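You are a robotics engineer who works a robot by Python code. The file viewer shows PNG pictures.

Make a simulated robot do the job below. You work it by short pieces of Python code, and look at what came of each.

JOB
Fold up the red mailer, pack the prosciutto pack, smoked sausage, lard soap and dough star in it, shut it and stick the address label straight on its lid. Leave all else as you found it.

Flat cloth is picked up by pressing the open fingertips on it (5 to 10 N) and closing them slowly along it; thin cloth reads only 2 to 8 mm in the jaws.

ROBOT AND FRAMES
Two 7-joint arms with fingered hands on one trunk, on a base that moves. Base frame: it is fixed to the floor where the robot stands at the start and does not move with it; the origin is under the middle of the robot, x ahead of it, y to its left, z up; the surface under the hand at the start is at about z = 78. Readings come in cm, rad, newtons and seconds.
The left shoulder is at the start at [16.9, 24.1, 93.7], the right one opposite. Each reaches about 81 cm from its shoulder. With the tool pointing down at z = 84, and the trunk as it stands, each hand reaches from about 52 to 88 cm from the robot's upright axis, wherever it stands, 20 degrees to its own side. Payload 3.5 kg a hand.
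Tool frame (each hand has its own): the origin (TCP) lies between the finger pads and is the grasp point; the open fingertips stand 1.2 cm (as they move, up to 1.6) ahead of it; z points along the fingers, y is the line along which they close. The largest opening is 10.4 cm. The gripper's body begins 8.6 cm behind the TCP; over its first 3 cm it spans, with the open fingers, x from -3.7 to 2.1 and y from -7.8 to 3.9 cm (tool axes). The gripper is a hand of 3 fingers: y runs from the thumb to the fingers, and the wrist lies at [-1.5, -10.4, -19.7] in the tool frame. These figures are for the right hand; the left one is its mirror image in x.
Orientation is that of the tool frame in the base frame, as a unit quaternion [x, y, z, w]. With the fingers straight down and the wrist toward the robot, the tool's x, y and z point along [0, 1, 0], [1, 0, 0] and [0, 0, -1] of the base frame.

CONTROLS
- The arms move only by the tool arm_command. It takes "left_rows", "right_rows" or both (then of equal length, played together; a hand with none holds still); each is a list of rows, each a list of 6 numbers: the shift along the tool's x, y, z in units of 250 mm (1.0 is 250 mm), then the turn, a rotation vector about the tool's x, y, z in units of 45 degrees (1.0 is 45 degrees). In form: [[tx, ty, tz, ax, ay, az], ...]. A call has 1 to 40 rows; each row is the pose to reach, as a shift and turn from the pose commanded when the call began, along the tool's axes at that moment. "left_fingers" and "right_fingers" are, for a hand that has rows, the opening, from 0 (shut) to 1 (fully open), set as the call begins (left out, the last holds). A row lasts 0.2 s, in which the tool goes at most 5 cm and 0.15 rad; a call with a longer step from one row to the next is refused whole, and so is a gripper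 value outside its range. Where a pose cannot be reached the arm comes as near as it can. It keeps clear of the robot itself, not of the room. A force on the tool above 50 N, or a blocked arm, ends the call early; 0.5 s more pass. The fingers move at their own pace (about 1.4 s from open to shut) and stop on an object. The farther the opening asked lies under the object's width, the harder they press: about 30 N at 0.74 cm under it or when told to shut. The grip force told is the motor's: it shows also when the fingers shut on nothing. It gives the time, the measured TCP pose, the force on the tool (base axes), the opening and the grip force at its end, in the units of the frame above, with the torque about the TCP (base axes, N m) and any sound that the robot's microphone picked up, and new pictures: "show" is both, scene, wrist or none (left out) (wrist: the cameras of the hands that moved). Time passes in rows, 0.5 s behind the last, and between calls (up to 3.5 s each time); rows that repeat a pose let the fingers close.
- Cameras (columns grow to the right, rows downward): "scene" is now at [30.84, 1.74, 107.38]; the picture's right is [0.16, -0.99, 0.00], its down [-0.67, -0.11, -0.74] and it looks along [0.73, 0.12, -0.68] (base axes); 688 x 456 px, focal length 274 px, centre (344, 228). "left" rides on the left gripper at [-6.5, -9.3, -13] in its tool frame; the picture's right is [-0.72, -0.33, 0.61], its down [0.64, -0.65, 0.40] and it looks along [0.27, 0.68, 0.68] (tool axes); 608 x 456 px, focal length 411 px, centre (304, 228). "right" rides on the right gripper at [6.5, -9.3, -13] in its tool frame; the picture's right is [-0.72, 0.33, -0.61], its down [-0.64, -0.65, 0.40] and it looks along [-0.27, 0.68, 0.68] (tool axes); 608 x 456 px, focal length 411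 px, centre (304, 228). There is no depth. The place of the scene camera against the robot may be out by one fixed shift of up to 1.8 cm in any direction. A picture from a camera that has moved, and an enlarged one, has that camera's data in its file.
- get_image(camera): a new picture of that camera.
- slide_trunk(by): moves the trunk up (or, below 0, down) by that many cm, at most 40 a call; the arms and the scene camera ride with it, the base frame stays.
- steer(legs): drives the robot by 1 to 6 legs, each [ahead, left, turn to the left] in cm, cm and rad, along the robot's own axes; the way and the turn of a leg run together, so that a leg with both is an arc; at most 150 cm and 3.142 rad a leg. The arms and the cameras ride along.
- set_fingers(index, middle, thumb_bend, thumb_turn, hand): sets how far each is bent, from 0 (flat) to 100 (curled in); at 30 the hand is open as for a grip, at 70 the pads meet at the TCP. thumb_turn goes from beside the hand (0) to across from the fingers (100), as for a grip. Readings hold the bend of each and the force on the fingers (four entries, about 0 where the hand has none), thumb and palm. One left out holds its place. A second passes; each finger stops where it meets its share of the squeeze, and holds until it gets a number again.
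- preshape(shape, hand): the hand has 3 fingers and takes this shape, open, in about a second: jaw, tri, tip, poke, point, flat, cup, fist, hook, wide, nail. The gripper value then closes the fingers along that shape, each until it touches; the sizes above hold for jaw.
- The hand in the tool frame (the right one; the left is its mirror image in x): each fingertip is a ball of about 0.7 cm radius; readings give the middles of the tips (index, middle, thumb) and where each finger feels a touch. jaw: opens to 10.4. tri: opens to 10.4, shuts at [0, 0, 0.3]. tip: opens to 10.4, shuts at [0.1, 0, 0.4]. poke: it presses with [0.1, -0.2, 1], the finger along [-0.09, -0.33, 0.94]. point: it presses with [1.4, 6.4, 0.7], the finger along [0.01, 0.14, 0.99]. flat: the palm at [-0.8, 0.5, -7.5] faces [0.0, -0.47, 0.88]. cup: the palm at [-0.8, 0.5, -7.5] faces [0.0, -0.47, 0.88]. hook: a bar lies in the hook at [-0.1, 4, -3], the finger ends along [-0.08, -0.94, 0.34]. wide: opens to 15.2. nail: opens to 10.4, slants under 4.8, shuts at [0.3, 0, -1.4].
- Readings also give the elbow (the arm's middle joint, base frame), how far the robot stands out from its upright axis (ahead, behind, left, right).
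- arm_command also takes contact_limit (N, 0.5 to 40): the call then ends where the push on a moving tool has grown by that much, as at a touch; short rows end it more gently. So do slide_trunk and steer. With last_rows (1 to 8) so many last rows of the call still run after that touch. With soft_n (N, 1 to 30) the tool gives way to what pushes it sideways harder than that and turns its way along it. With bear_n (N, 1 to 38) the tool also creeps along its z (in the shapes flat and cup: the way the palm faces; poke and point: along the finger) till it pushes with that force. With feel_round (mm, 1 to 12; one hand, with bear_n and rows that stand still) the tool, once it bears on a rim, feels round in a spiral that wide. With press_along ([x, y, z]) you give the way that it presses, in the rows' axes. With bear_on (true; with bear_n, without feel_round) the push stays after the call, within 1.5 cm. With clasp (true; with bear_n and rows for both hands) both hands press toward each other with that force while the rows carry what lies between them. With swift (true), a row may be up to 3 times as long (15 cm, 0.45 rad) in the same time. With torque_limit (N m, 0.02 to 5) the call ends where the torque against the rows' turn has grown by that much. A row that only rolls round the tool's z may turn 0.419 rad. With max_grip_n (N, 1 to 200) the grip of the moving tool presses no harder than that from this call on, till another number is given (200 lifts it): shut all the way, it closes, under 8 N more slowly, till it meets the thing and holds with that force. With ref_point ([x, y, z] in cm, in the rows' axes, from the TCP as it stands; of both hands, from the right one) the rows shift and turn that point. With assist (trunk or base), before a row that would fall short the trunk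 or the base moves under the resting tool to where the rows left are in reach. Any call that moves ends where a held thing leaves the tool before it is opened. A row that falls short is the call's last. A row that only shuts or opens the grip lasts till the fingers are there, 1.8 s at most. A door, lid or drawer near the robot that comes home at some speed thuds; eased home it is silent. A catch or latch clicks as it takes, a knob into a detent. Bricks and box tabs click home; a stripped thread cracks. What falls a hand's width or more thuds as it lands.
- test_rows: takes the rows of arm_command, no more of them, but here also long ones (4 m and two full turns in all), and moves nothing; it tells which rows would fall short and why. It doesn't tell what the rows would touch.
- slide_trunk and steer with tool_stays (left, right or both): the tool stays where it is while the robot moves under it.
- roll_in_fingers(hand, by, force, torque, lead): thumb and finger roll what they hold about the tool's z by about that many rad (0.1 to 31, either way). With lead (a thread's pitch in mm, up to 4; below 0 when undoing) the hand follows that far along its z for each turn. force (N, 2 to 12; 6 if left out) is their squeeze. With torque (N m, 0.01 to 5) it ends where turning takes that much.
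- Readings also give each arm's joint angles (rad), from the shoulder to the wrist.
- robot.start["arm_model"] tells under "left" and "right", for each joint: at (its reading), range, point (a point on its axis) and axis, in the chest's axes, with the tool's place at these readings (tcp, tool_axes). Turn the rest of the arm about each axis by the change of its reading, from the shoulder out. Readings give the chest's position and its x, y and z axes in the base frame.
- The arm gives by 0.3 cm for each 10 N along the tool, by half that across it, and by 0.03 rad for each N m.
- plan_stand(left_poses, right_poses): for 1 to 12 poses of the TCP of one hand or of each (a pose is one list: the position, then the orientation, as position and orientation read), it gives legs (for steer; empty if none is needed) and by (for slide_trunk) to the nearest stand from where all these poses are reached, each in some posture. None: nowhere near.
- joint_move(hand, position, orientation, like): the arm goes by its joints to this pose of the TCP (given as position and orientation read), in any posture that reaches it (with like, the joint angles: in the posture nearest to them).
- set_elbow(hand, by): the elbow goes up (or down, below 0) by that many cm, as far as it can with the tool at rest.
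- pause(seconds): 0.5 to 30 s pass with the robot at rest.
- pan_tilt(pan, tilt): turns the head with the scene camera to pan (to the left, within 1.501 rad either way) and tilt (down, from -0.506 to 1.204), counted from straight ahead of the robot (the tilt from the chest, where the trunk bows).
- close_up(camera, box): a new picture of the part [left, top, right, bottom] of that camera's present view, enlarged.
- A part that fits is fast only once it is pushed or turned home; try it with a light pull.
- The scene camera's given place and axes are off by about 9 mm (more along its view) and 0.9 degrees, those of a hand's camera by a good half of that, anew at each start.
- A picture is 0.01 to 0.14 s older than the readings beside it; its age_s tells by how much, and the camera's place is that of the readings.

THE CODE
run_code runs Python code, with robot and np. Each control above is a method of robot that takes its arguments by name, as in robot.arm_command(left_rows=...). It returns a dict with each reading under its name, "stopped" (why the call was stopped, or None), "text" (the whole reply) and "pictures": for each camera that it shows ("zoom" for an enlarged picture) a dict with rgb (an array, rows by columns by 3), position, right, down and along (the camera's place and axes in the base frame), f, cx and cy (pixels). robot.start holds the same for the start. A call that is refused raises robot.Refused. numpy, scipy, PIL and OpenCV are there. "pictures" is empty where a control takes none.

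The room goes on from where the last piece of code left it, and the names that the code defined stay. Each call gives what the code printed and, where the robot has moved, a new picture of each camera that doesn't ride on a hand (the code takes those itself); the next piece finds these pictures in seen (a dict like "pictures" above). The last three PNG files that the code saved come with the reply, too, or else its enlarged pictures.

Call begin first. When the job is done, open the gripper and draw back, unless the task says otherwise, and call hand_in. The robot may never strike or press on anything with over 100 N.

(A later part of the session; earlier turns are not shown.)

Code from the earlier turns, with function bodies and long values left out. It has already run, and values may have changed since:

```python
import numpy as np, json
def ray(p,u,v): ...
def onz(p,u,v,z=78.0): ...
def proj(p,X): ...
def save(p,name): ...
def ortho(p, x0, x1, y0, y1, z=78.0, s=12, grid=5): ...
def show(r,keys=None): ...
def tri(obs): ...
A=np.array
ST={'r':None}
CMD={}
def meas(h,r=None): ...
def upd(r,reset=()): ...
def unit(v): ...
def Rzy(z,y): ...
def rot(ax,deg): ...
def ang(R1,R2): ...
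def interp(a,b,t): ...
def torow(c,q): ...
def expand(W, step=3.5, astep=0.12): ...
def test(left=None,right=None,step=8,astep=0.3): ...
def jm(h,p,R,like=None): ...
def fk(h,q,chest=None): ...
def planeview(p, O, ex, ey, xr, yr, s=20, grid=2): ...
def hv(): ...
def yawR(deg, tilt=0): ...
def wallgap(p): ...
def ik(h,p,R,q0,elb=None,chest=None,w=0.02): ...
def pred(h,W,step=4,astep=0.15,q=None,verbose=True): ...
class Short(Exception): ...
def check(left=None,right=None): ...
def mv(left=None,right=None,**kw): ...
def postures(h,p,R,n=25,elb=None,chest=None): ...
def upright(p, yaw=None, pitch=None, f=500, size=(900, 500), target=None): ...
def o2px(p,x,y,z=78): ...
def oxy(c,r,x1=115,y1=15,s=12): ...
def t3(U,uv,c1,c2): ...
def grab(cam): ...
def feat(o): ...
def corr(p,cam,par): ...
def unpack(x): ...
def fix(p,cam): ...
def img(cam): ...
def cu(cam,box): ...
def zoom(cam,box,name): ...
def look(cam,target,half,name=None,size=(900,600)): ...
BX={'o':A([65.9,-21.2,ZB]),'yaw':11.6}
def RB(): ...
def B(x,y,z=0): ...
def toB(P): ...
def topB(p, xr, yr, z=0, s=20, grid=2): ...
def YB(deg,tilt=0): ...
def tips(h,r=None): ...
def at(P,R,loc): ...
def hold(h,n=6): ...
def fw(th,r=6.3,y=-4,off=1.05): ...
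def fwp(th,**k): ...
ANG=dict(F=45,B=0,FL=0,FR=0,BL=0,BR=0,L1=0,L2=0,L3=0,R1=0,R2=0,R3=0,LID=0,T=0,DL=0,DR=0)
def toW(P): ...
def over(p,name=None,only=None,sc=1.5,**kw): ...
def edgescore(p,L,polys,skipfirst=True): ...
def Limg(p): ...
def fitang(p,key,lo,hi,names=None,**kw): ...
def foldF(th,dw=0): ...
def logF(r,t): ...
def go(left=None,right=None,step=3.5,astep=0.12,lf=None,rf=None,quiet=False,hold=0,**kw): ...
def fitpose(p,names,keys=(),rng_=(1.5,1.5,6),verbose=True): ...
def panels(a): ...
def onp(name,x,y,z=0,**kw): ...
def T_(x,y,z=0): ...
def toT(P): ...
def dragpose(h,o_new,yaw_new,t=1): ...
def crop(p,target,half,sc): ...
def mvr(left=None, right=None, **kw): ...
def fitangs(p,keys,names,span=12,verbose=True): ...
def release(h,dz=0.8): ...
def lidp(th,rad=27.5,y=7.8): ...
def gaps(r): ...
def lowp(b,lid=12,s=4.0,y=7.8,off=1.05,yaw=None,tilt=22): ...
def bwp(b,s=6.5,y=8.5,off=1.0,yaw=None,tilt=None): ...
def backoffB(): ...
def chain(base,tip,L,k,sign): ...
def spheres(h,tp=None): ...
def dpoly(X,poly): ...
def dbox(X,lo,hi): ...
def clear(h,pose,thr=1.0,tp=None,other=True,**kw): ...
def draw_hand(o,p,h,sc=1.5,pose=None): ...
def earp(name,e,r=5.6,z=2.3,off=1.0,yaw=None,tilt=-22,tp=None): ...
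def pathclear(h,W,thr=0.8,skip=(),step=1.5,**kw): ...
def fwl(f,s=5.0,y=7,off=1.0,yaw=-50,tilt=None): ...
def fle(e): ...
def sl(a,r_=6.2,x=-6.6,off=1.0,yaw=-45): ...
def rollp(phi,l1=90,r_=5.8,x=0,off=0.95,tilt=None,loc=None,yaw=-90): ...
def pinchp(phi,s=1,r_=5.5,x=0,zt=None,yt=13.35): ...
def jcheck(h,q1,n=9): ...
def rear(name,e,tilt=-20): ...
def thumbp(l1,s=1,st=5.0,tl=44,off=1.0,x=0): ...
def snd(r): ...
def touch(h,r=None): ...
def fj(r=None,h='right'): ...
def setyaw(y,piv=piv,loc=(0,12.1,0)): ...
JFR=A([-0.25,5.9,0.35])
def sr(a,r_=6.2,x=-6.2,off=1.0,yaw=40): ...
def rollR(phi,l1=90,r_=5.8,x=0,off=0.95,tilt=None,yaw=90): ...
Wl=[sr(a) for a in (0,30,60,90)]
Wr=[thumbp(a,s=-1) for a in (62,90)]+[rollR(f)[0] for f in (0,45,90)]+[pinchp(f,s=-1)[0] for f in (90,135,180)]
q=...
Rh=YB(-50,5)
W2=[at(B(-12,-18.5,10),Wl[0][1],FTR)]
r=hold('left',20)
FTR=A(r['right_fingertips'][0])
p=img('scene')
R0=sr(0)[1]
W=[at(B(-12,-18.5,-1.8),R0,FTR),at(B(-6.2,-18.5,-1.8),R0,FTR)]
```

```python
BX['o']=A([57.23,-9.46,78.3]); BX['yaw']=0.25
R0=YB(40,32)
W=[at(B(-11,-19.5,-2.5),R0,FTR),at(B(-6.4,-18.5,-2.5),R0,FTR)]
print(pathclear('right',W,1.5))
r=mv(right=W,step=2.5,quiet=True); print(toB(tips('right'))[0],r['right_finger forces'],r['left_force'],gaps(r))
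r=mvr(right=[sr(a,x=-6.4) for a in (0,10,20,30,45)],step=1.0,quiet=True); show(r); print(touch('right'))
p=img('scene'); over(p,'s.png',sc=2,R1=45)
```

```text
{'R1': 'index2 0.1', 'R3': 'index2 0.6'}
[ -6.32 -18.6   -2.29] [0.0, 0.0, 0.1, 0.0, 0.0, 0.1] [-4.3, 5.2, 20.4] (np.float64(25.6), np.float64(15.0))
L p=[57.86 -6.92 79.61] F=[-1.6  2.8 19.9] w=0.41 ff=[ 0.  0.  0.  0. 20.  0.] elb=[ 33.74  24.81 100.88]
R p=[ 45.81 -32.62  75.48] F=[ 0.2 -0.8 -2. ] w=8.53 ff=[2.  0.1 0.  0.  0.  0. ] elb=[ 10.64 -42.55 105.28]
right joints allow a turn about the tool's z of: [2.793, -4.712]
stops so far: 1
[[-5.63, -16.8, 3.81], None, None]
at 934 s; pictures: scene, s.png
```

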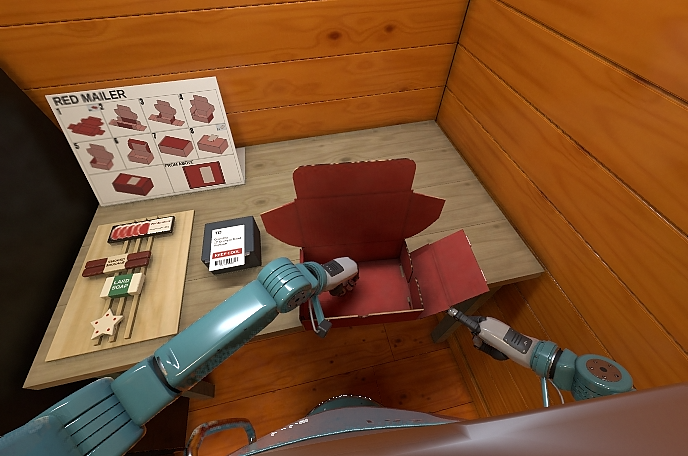

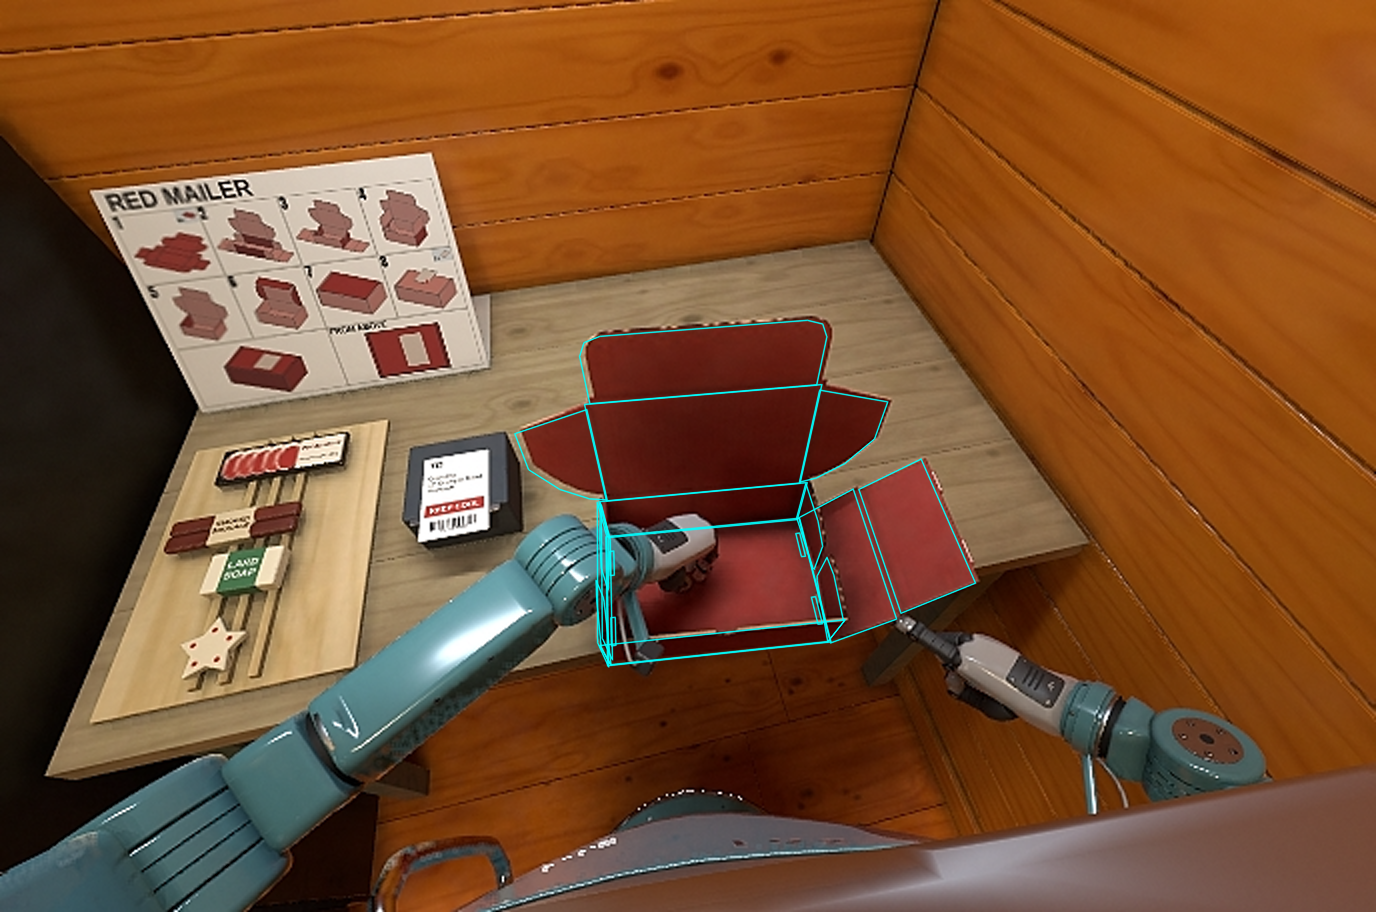

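```python
ANG['R1']=45
fitpose(p,['R1','R3','LID','T','DR','DL','F'],keys=('R1',),rng_=(0.4,0.6,1))
r=mvr(right=[sr(a,x=-6.0) for a in (55,65,75,84)],step=1.0,quiet=True); print(r['right_force'],r['right_finger forces'],touch('right'))
r=go(right=[sr(a,x=-6.0) for a in (88,92,96,100)],step=0.25,contact_limit=4,quiet=True); print(r['right_force'],r['right_finger forces'],touch('right'),toB(tips('right'))[0])
p=img('scene'); over(p,'s.png',sc=2,R1=90)
```

```text
fit [57.41 -9.91 78.3 ] -0.75 {'R1': np.float64(46.1)} score 0.37
[-0.5, -0.9, -0.7] [1.2, 0.1, 0.0, 0.0, 0.0, 0.0] [[-5.65, -13.76, 4.62], None, None]
STOPPED: stopped in row 3 (right hand): the force on the tool changed by as much as was asked; the commanded pose now lies on the row's line, as far along as the tool got
L p=[57.99 -6.9  79.62] F=[ 1.6  0.8 17.8] w=0.67 ff=[ 0.   0.   0.   0.1 18.2  0. ] elb=[ 33.47  25.02 101.11]
R p=[ 45.42 -29.84  79.18] F=[-0.2 -0.4 -0.8] w=7.94 ff=[1.  0.1 0.  0.  0.1 0. ] elb=[ 12.56 -49.32 110.37]
right joints allow a turn about the tool's z of: [0.698, -4.538]
stops so far: 1
stopped in row 3 (right hand): the force on the tool changed by as much as was asked; the commanded pose now lies on the row's line, as far along as the tool got
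[-0.2, -0.4, -0.8] [1.0, 0.1, 0.0, 0.0, 0.1, 0.0] [[-5.61, -13.54, 4.97], None, None] [ -6.02 -14.36   5.04]
at 938 s; pictures: scene, s.png
```

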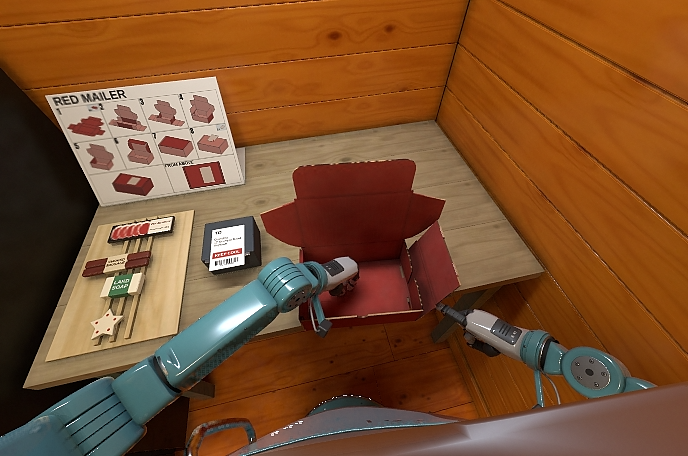

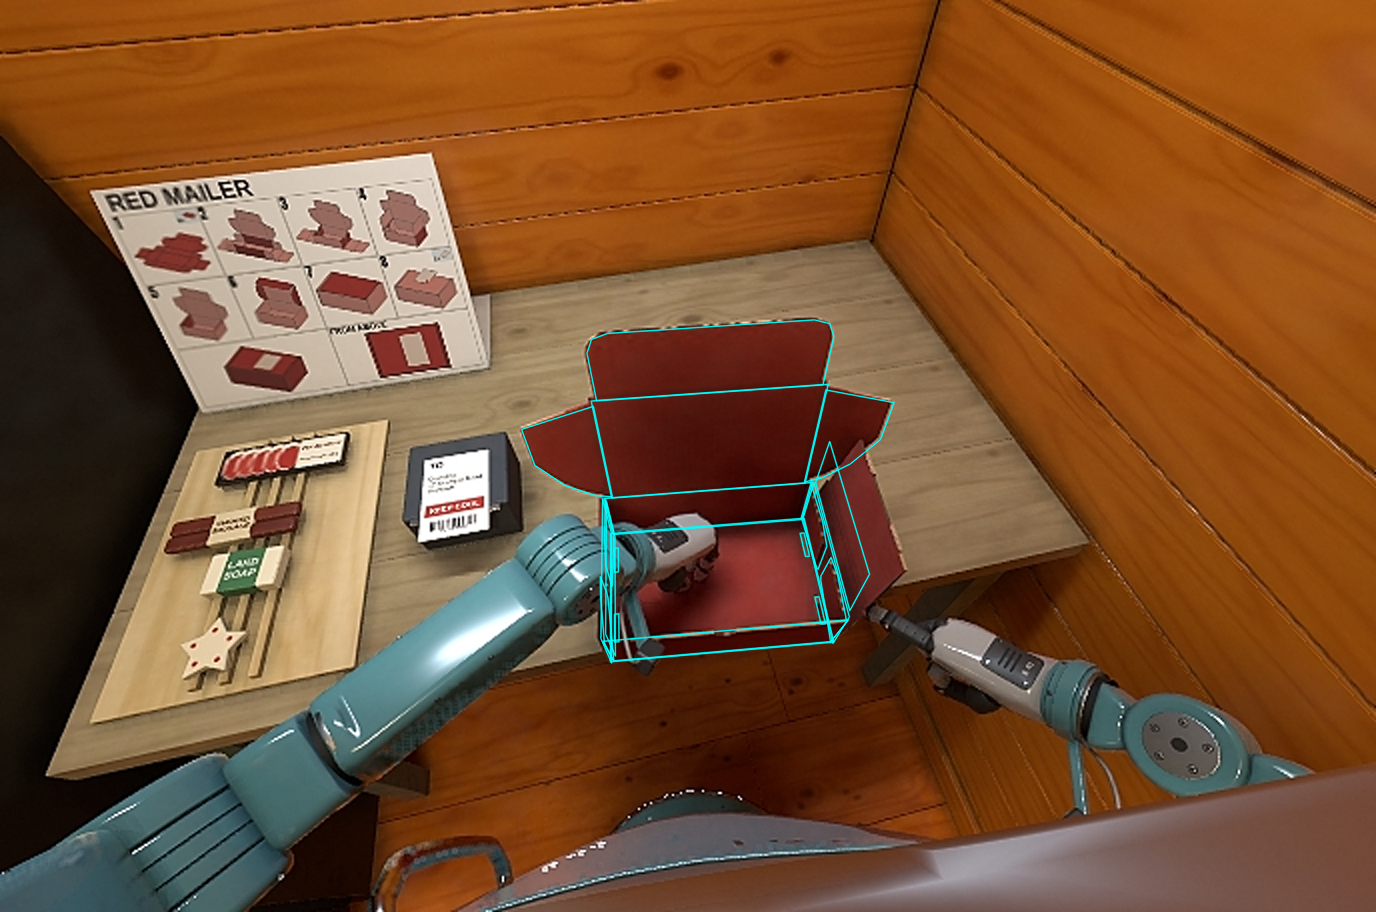

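```python
print(gaps(ST['r']),ST['r']['right_fingertips'][0],ST['r']['right_bend'])
for k in range(7):
    p0,R0=CMD['right']
    r=mvr(right=(p0+RB()@[0,0.3,0.12],R0),step=0.4,hold=1,quiet=True)
    print(k,toB(tips('right'))[0].round(2),touch('right')[:1],r['right_force'],r['right_finger forces'][0],r['left_force'])
    if r['right_finger forces'][0]>4: break
p=img('scene'); over(p,'s.png',sc=2,R1=90)
look('scene',B(0,-12,8),11,'z.png')
```

```text
(np.float64(15.3), np.float64(21.1)) [0.75, 8.88, -1.78] [7.0, 93.0, 100.0, 100.0]
0 [ -5.58 -13.31   6.6 ] [[-5.38, -12.44, 6.89]] [-0.2, -1.2, 0.3] 1.3 [0.0, 2.5, 20.9]
1 [ -4.96 -13.62   7.41] [[-4.51, -12.81, 7.73]] [1.1, -1.4, 0.6] 1.0 [-0.7, 2.0, 21.8]
2 [ -5.57 -13.1    6.31] [[-5.21, -12.27, 6.32]] [-0.1, -0.8, -0.5] 1.1 [-1.3, 2.5, 19.7]
3 [ -5.97 -13.     5.48] [[-5.74, -12.16, 5.38]] [1.6, -8.6, 1.1] 8.3 [-1.4, 1.9, 20.9]
at 943 s; pictures: scene, s.png, z.png
```

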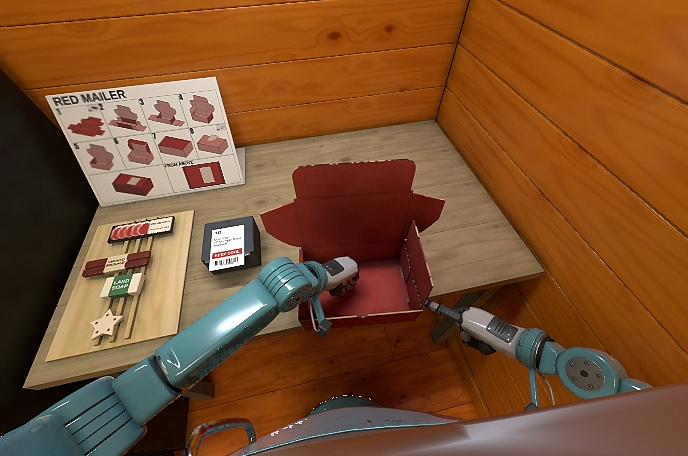

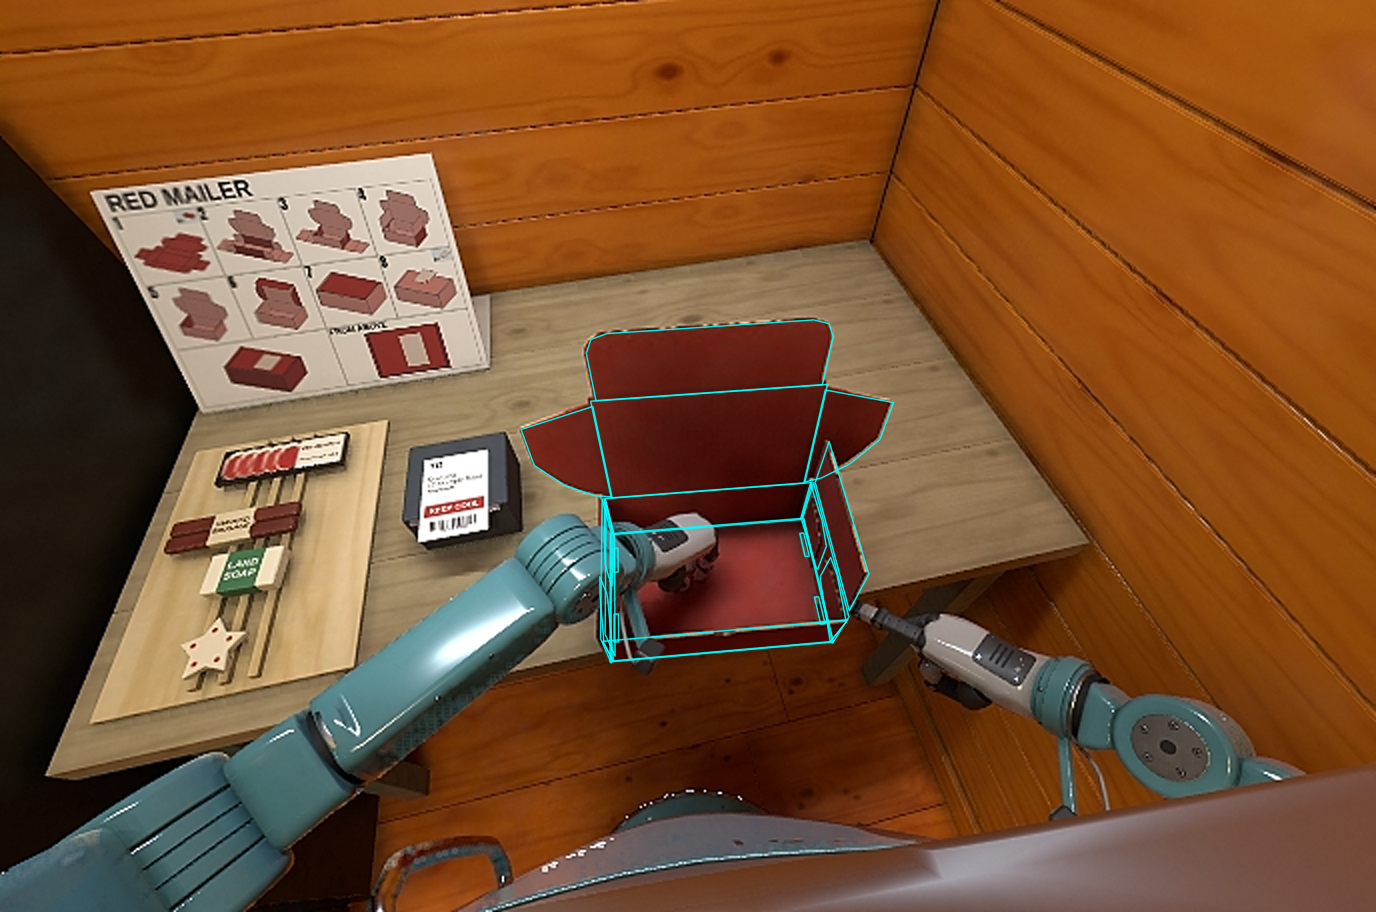

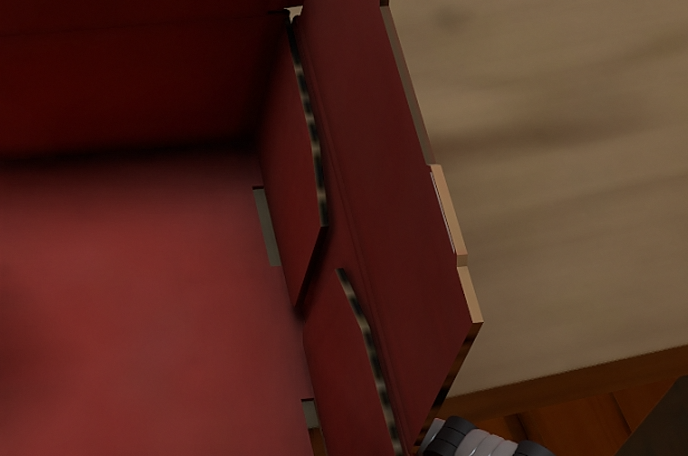

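```python
p0,R0=meas('right'); CMD['right']=(p0,R0)
r=mvr(right=[(p0+RB()@[-0.5,-4.5,-0.5],R0),(p0+RB()@[-7,-4.5,1],R0)],step=1.5,quiet=True); print(gaps(r),r['right_elbow'])
r=robot.preshape(shape='jaw',hand='right'); upd(r)
p=img('scene'); ANG['R1']=63; fitangs(p,['R1'],['R1','R3'],span=14); over(p,'s.png',sc=2)
print(r['right_fingertips'],r['left_force'])
```

```text
resync right 0.29 0.028
(np.float64(17.1), np.float64(18.6)) [6.18, -48.66, 114.2]
{'R1': 64.3} score 0.39
[[0.58, 6.08, 0.26], [-1.13, 5.21, 0.34], [0.03, -5.71, 0.17]] [-0.9, 3.3, 18.3]
at 946 s; pictures: scene, s.png
```

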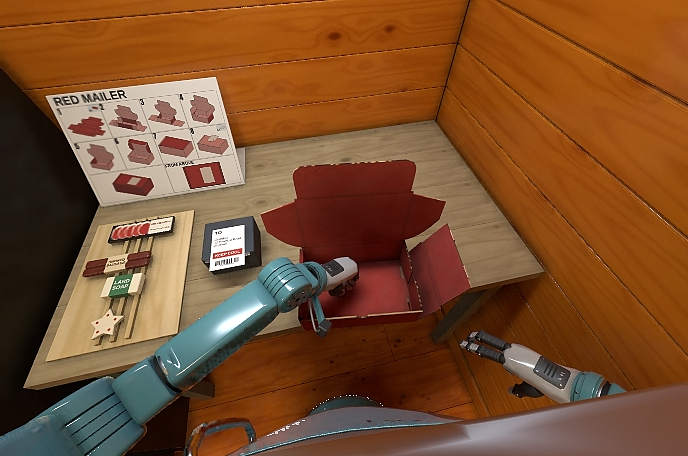

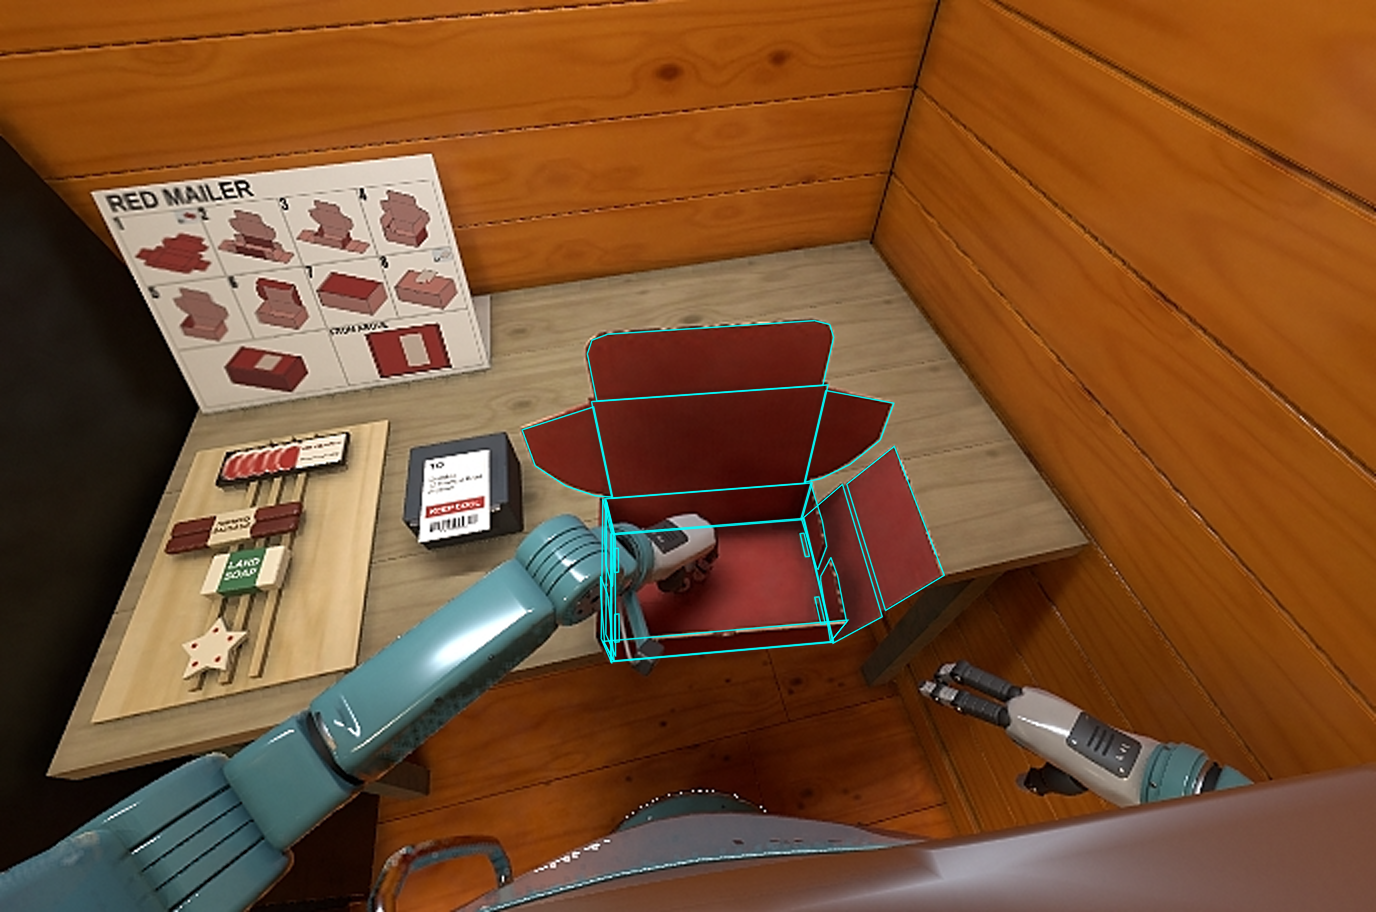

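```python
r=robot.set_elbow(hand='right',by=-8); upd(r,['right']); print(r['right_elbow'],gaps(r),r['right_joint angles'],r['left_force'])
plan=[(0,62,45,-2,32),(0,75,50,-1.5,34),(0,90,58,-1,36),(20,90,68,-0.6,38),(45,90,80,0,36),(65,90,88,0,31),(80,90,90,0,28)]
Wr=[];Aa=[]
for f,l1,yw,x,tl in plan:
    w,a=rollR(f,l1=l1,x=x,yaw=yw,tilt=tl); Wr.append(w); Aa.append(a)
pre=[(Wr[0][0]+RB()@[-11,-2,0],Wr[0][1]),(Wr[0][0]+RB()@[-1,-1.5,-0.5],Wr[0][1])]
print(pathclear('right',pre,1.5))
q=pred('right',pre)
for w,a in zip(Wr,Aa):
    q,e,ea,pts=ik('right',w[0],w[1],q); print(toB(w[0]),'err %.2f'%e,'elb',wallgap(pts[3]).round(1),'wrist',wallgap(pts[5]).round(1),clear('right',w,1.5,**a))
print(check(right=pre+Wr))
```

```text
[3.56, -33.67, 107.08] (np.float64(32.0), np.float64(18.6)) [-0.778, 0.099, 0.499, 2.026, 1.421, -0.991, -1.485] [-0.7, 2.7, 19.3]
{}
right err 0.00 0.000 wall 12.3 q [-0.48  0.29  0.53  1.88  1.69 -1.11 -1.46] elb [ 11.84 -38.91 102.93] wrist [ 37.46 -49.27  98.54]
[ -5.85 -23.4    9.54] err 0.00 elb 26.1 wrist 13.6 {'R3': 'index2 -0.7'}
[ -4.96 -20.64  10.74] err 0.00 elb 25.6 wrist 14.8 {'R3': 'index3 -0.5'}
[ -3.85 -17.24  11.27] err 0.00 elb 24.8 wrist 15.9 {'R3': 'index3 -0.4'}
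[ -2.65 -15.4   11.  ] err 0.00 elb 23.5 wrist 15.5 {'R3': 'index3 -0.3'}
[ -1.11 -13.38  10.06] err 0.00 elb 22.3 wrist 16.2 {'R3': 'index3 -0.1'}
[ -0.43 -12.25   8.94] err 0.00 elb 21.8 wrist 17.6 {'R3': 'middle3 -0.1'}
[ -0.25 -11.67   7.77] err 0.00 elb 22.0 wrist 18.7 {'R3': 'middle3 -0.1'}
(True, 'every row is in reach\nright fingertips at the last pose, as now bent (base frame): [[56.5, -16.4, 88.5], [58.2, -16.3, 88.4], [56.9, -26.8, 83.1]]')
at 948 s; pictures: scene
```

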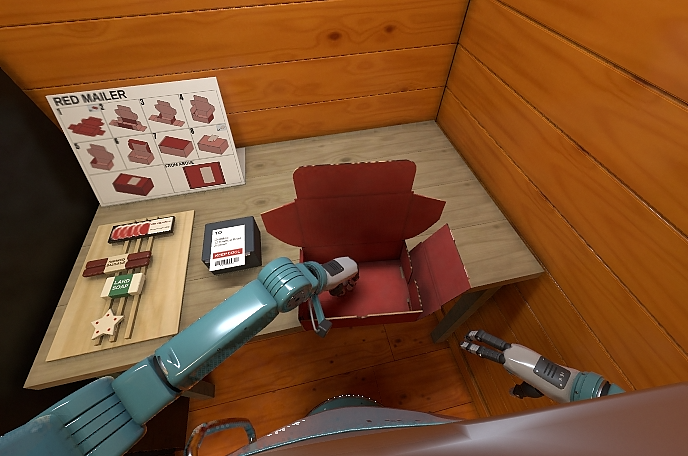

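```python
r=mv(right=pre,step=2.5,rf=1.0,quiet=True); print(gaps(r),r['right_elbow'])
for w,a in list(zip(Wr,Aa))[:5]:
    r=mvr(right=w,step=1.0,astep=0.07,quiet=True); print(a,r['right_force'],r['right_finger forces'],gaps(r),r['left_force'])
    if max(r['right_finger forces'])>6: break
p=img('scene'); over(p,'s.png',sc=2,**a)
look('right',B(0,-12,8),11,'r.png')
```

```text
(np.float64(23.6), np.float64(12.4)) [11.52, -41.02, 104.47]
{'R1': 62, 'R2': 0.0, 'R3': 0.0} [-0.2, 0.5, -0.3] [0.0, 0.0, 0.0, 0.1, 0.0, 0.0] (np.float64(23.7), np.float64(13.6)) [-1.3, 1.9, 19.5]
{'R1': 75, 'R2': 0.0, 'R3': 0.0} [0.4, -0.3, -1.0] [0.2, 0.0, 0.0, 0.0, 0.0, 0.0] (np.float64(23.2), np.float64(14.7)) [0.1, 2.7, 18.3]
{'R1': 90, 'R2': 0.0, 'R3': 0.0} [0.2, 0.6, -0.9] [0.6, 0.0, 0.0, 0.0, 0.0, 0.0] (np.float64(22.2), np.float64(15.8)) [-1.1, 2.5, 20.5]
{'R1': 90, 'R2': 12.0, 'R3': 8.0} [0.6, -1.7, 0.8] [1.1, 0.1, 0.0, 0.0, 0.0, 0.0] (np.float64(21.1), np.float64(15.3)) [-0.6, 1.5, 19.1]
{'R1': 90, 'R2': 27.0, 'R3': 18.0} [0.2, -1.6, -0.2] [0.0, 2.3, 0.0, 0.1, 0.0, 0.1] (np.float64(20.1), np.float64(16.0)) [0.3, 3.0, 18.5]
at 956 s; pictures: scene, s.png, r.png
```

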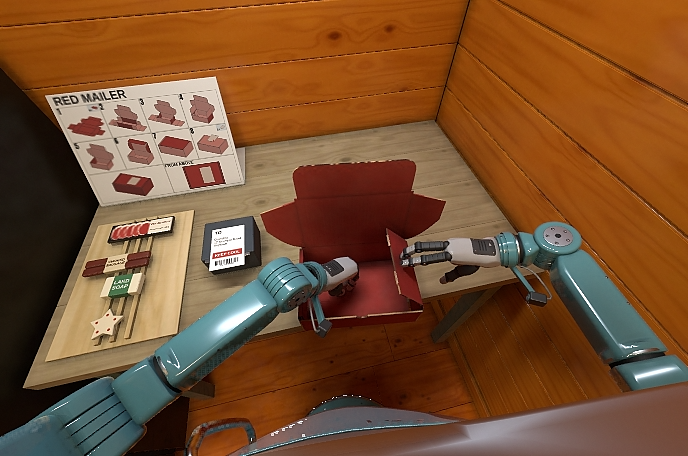

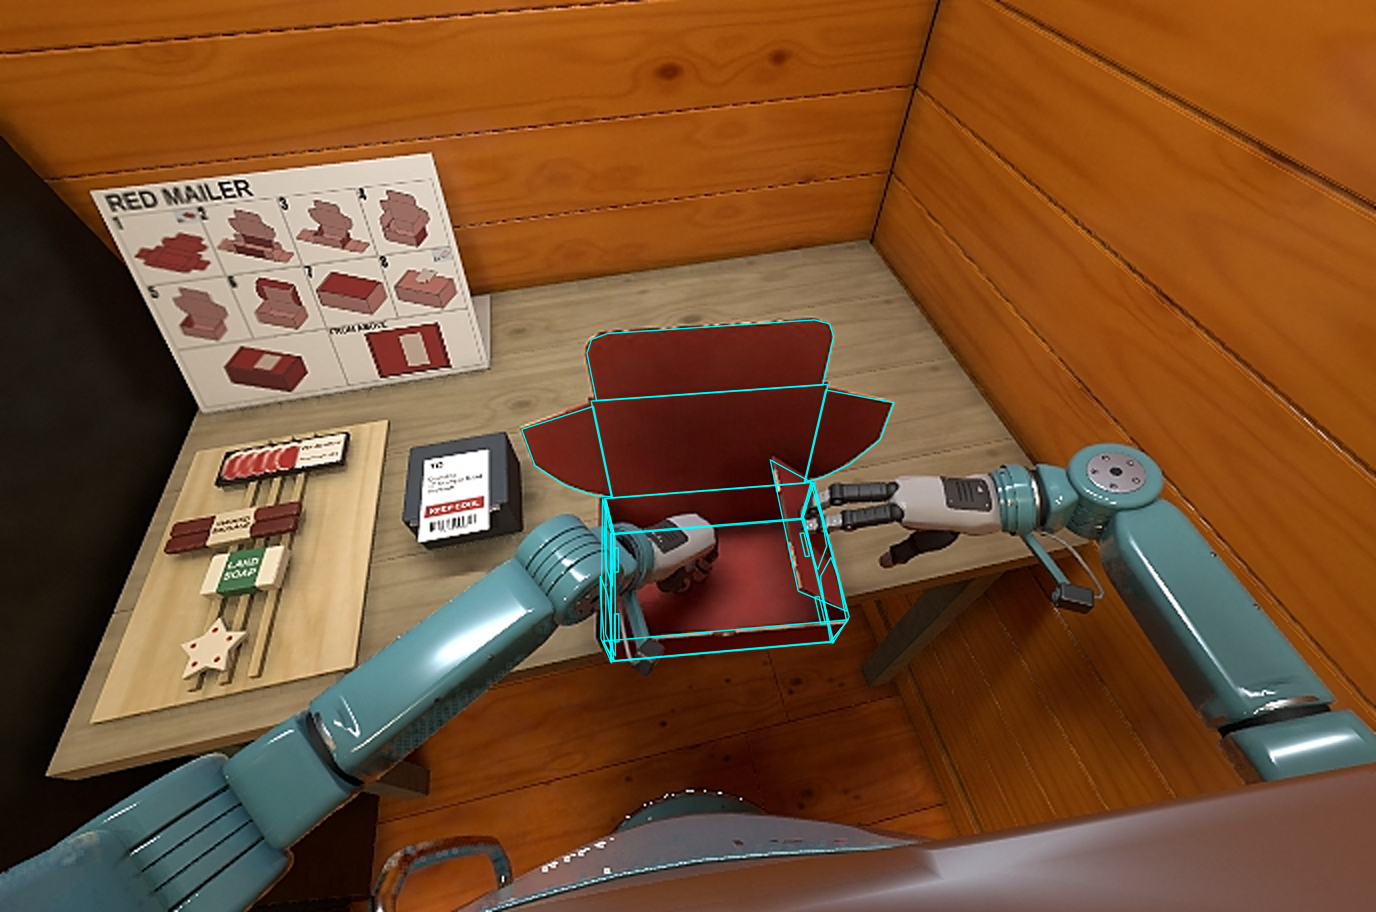

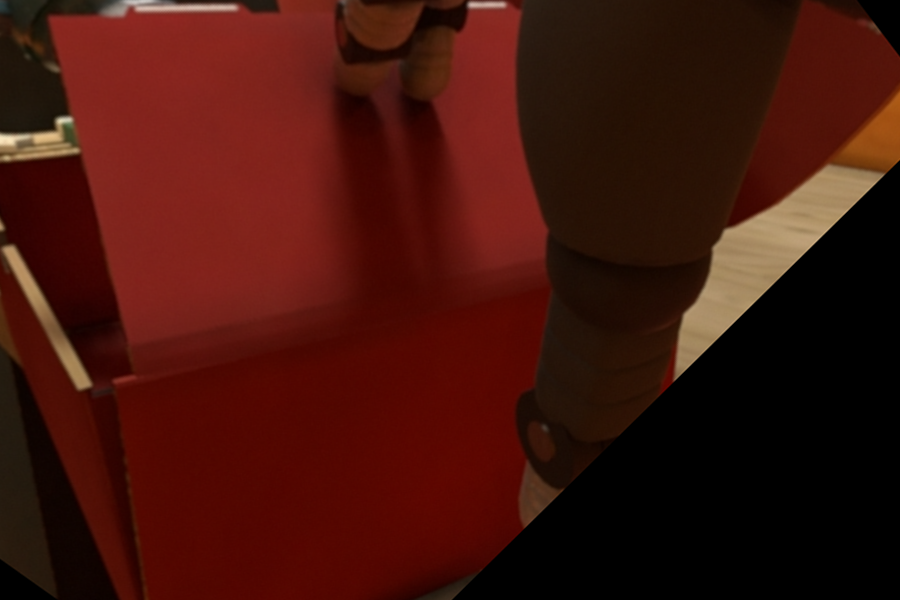

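```python
for f in (80,90,110,130):
    print(f,clear('left',meas('left'),2.0,other=False,**pinchp(f,s=-1)[2]))
for w,a in list(zip(Wr,Aa))[5:]:
    r=mvr(right=w,step=1.0,astep=0.07,quiet=True); print(a,r['right_force'],r['right_finger forces'],gaps(r),r['left_force'])
    if max(r['right_finger forces'])>6: break
for f in (90,100,115,130,150,165,180): print(f,toB(pinchp(f,s=-1)[0][0]).round(1),round(pinchp(f,s=-1)[1],2))
print(toB(tips('right')).round(2))
look('right',B(0,-12,8),11,'r.png'); look('scene',B(0,-10,8),11,'z.png')
```

```text
80 {'base': 'middle3 0.2', 'table': 'middle3 0.6'}
90 {'base': 'middle3 0.2', 'table': 'middle3 0.6'}
110 {'base': 'middle3 0.2', 'table': 'middle3 0.6'}
130 {'base': 'middle3 0.2', 'table': 'middle3 0.6'}
{'R1': 90, 'R2': 39.0, 'R3': 26.0} [0.2, -1.2, 1.4] [0.0, 2.1, 0.0, 0.0, 0.0, 0.1] (np.float64(19.8), np.float64(17.4)) [0.0, 2.7, 19.6]
{'R1': 90, 'R2': 48.0, 'R3': 32.0} [0.0, 0.0, 2.1] [0.1, 1.9, 0.0, 0.0, 0.0, 0.0] (np.float64(20.1), np.float64(18.6)) [-0.8, 2.6, 18.7]
90 [ -0.2 -10.    7. ] 0.68
100 [ -0.1 -10.    6.4] 0.65
115 [ -0.2 -10.    5.6] 0.58
130 [ -0.1 -10.2   4.8] 0.49
150 [ -0.2 -10.8   3.8] 0.35
165 [ -0.2 -11.4   3.4] 0.23
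180 [ -0.1 -12.1   3.1] 0.1
[[ -0.84  -6.48  10.28]
 [  0.86  -6.3   10.19]
 [ -0.34 -16.96   4.82]]
at 958 s; pictures: scene, r.png, z.png
```

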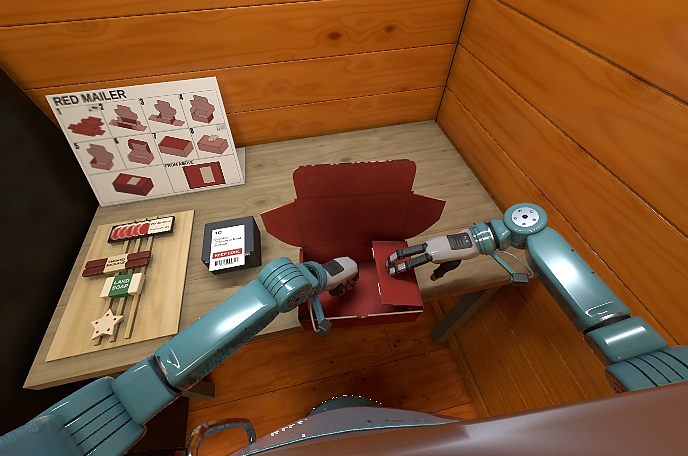

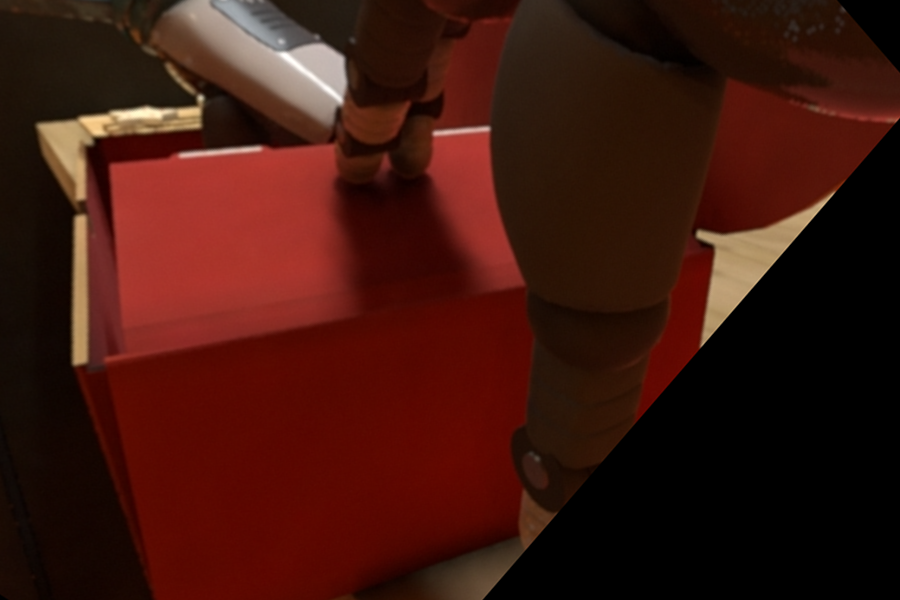

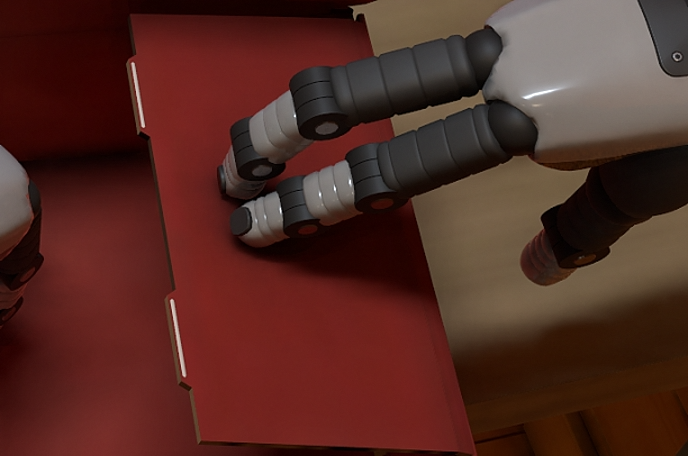

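```python
for f in (90,105,120,135):
    w,o,a=pinchp(f,s=-1)
    r=mvr(right=w,rf=o,step=0.7,astep=0.05,hold=1,quiet=True,max_grip_n=12); print(f,r['right_force'],r['right_finger forces'],toB(tips('right'))[1:,1:].round(2).tolist(),gaps(r),r['left_force'],snd(r))
    if max(r['right_finger forces'])>7: break
p=img('scene'); over(p,'s.png',sc=2,**a)
look('right',B(-3,-12,6),9,'r.png'); look('scene',B(0,-10,6),11,'z.png')
```

```text
90 [0.7, -0.1, 1.6] [1.2, 0.9, 0.0, 0.1, 0.1, 0.0] [[-6.39, 9.1], [-13.38, 4.22]] (np.float64(21.7), np.float64(18.8)) [-0.6, 1.6, 19.3] []
105 [0.1, -0.2, 2.1] [0.8, 0.9, 0.0, 0.0, 0.0, 0.0] [[-6.15, 7.68], [-13.53, 4.14]] (np.float64(21.1), np.float64(20.6)) [-0.1, 1.3, 18.5] []
120 [0.1, 0.4, 2.1] [1.0, 0.5, 0.1, 0.1, 0.0, 0.0] [[-6.57, 6.13], [-13.47, 3.86]] (np.float64(20.7), np.float64(22.4)) [-1.5, 3.1, 20.4] []
135 [0.0, 2.0, 1.8] [1.4, 1.0, 0.0, 0.0, 0.0, 0.0] [[-7.25, 4.81], [-13.49, 3.73]] (np.float64(20.4), np.float64(24.3)) [-1.3, 2.4, 19.3] []
at 963 s; pictures: scene, s.png, r.png, z.png
```

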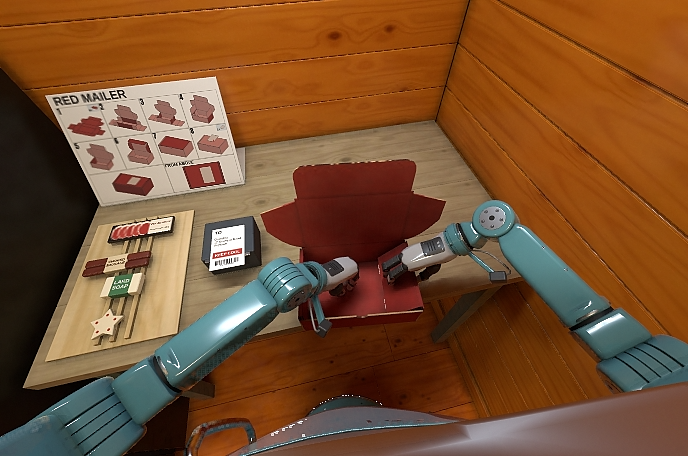

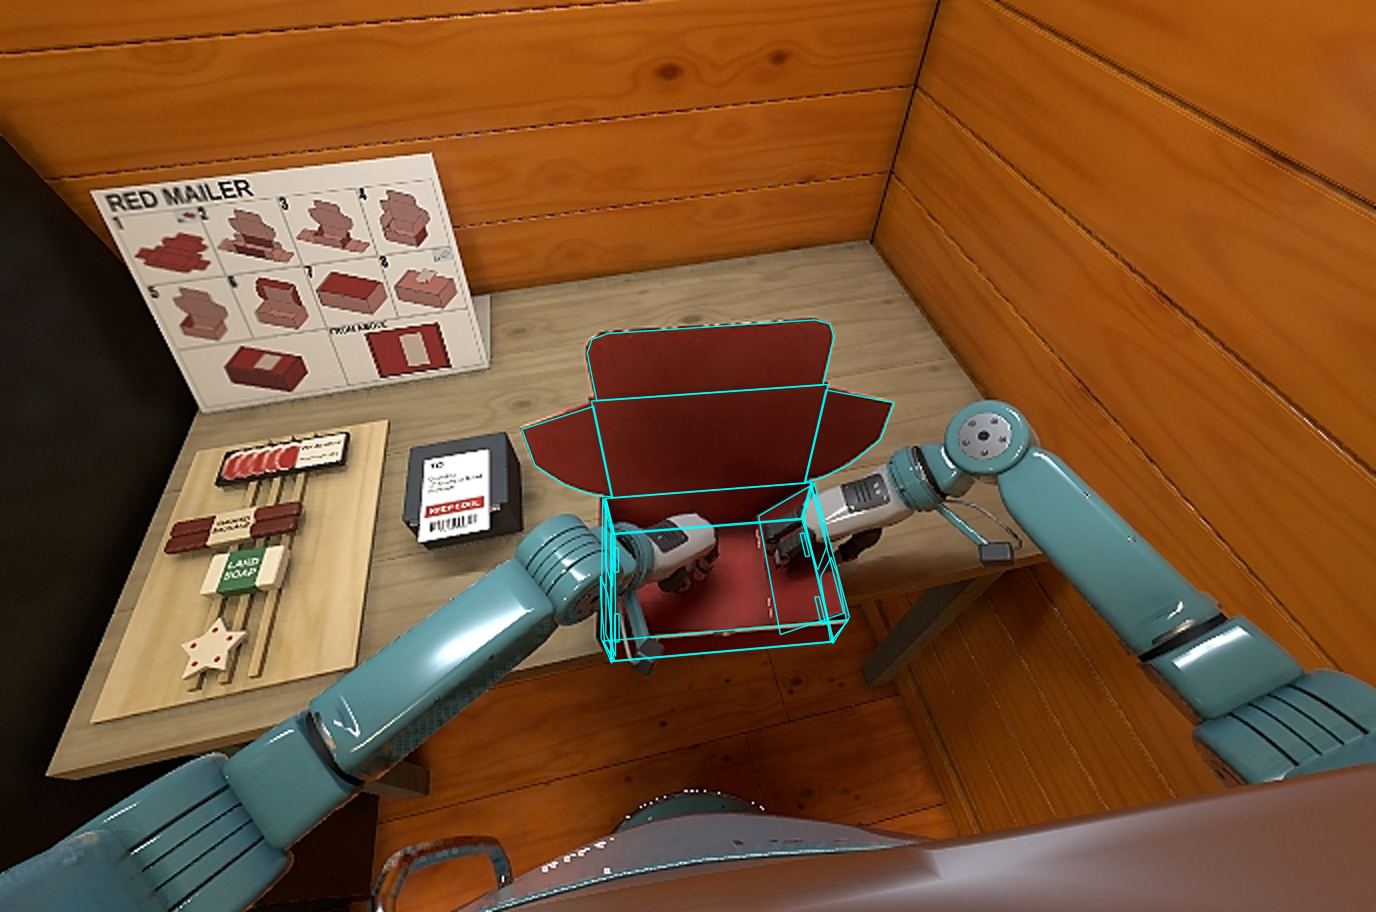

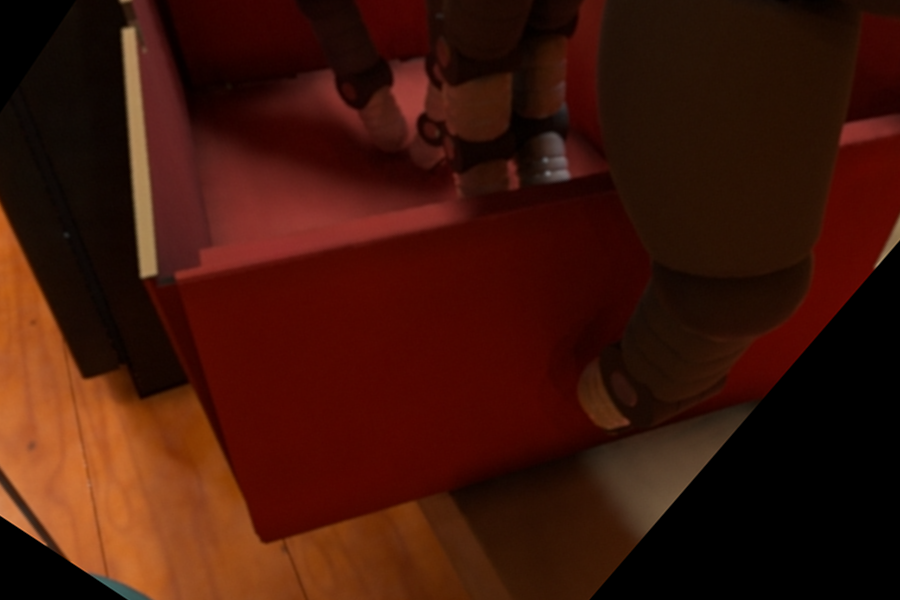

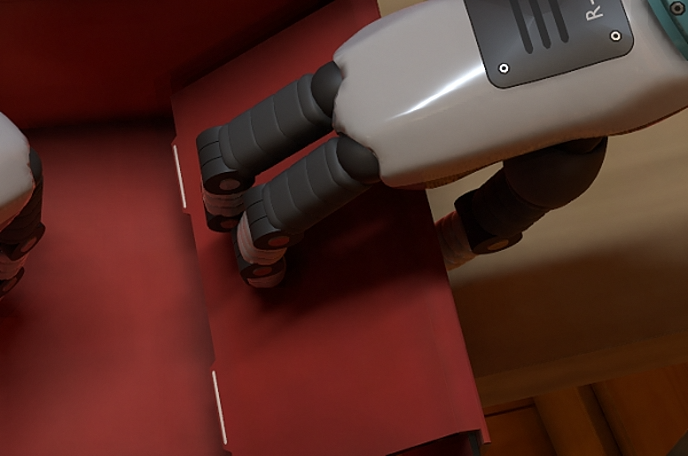

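```python
for f in (148,160,170,180):
    w,o,a=pinchp(f,s=-1)
    r=mvr(right=w,rf=o,step=0.6,astep=0.05,hold=2,quiet=True); print(f,r['right_force'],r['right_finger forces'],touch('right'),r['right_width'],r['left_force'],snd(r))
    if max(r['right_finger forces'])>7: break
look('right',B(-5,-12,6),7,'r.png'); look('scene',B(-2,-10,4),9,'z.png'); look('left',B(0,-11.5,3),9,'l.png')
```

```text
148 [-0.5, 1.6, 1.2] [1.1, 1.4, 0.1, 0.1, 0.0, 0.0] [[-0.59, -8.49, 3.33], [1.12, -8.49, 3.43], None] 3.89 [-1.7, 3.5, 21.8] []
160 [0.5, 3.7, 2.4] [2.6, 2.2, 0.0, 0.0, 1.4, 0.0] [[-0.69, -9.62, 2.99], [1.03, -9.64, 2.95], [-0.08, -12.12, 3.4]] 2.7 [-1.0, 2.1, 19.2] []
170 [-0.5, 6.8, 7.7] [9.6, 7.4, 0.1, 0.0, 7.6, 0.0] [[-0.55, -9.69, 2.98], [1.18, -9.56, 2.6], [-0.04, -12.19, 3.62]] 2.47 [-0.1, 2.1, 19.2] []
at 967 s; pictures: scene, r.png, z.png, l.png
```

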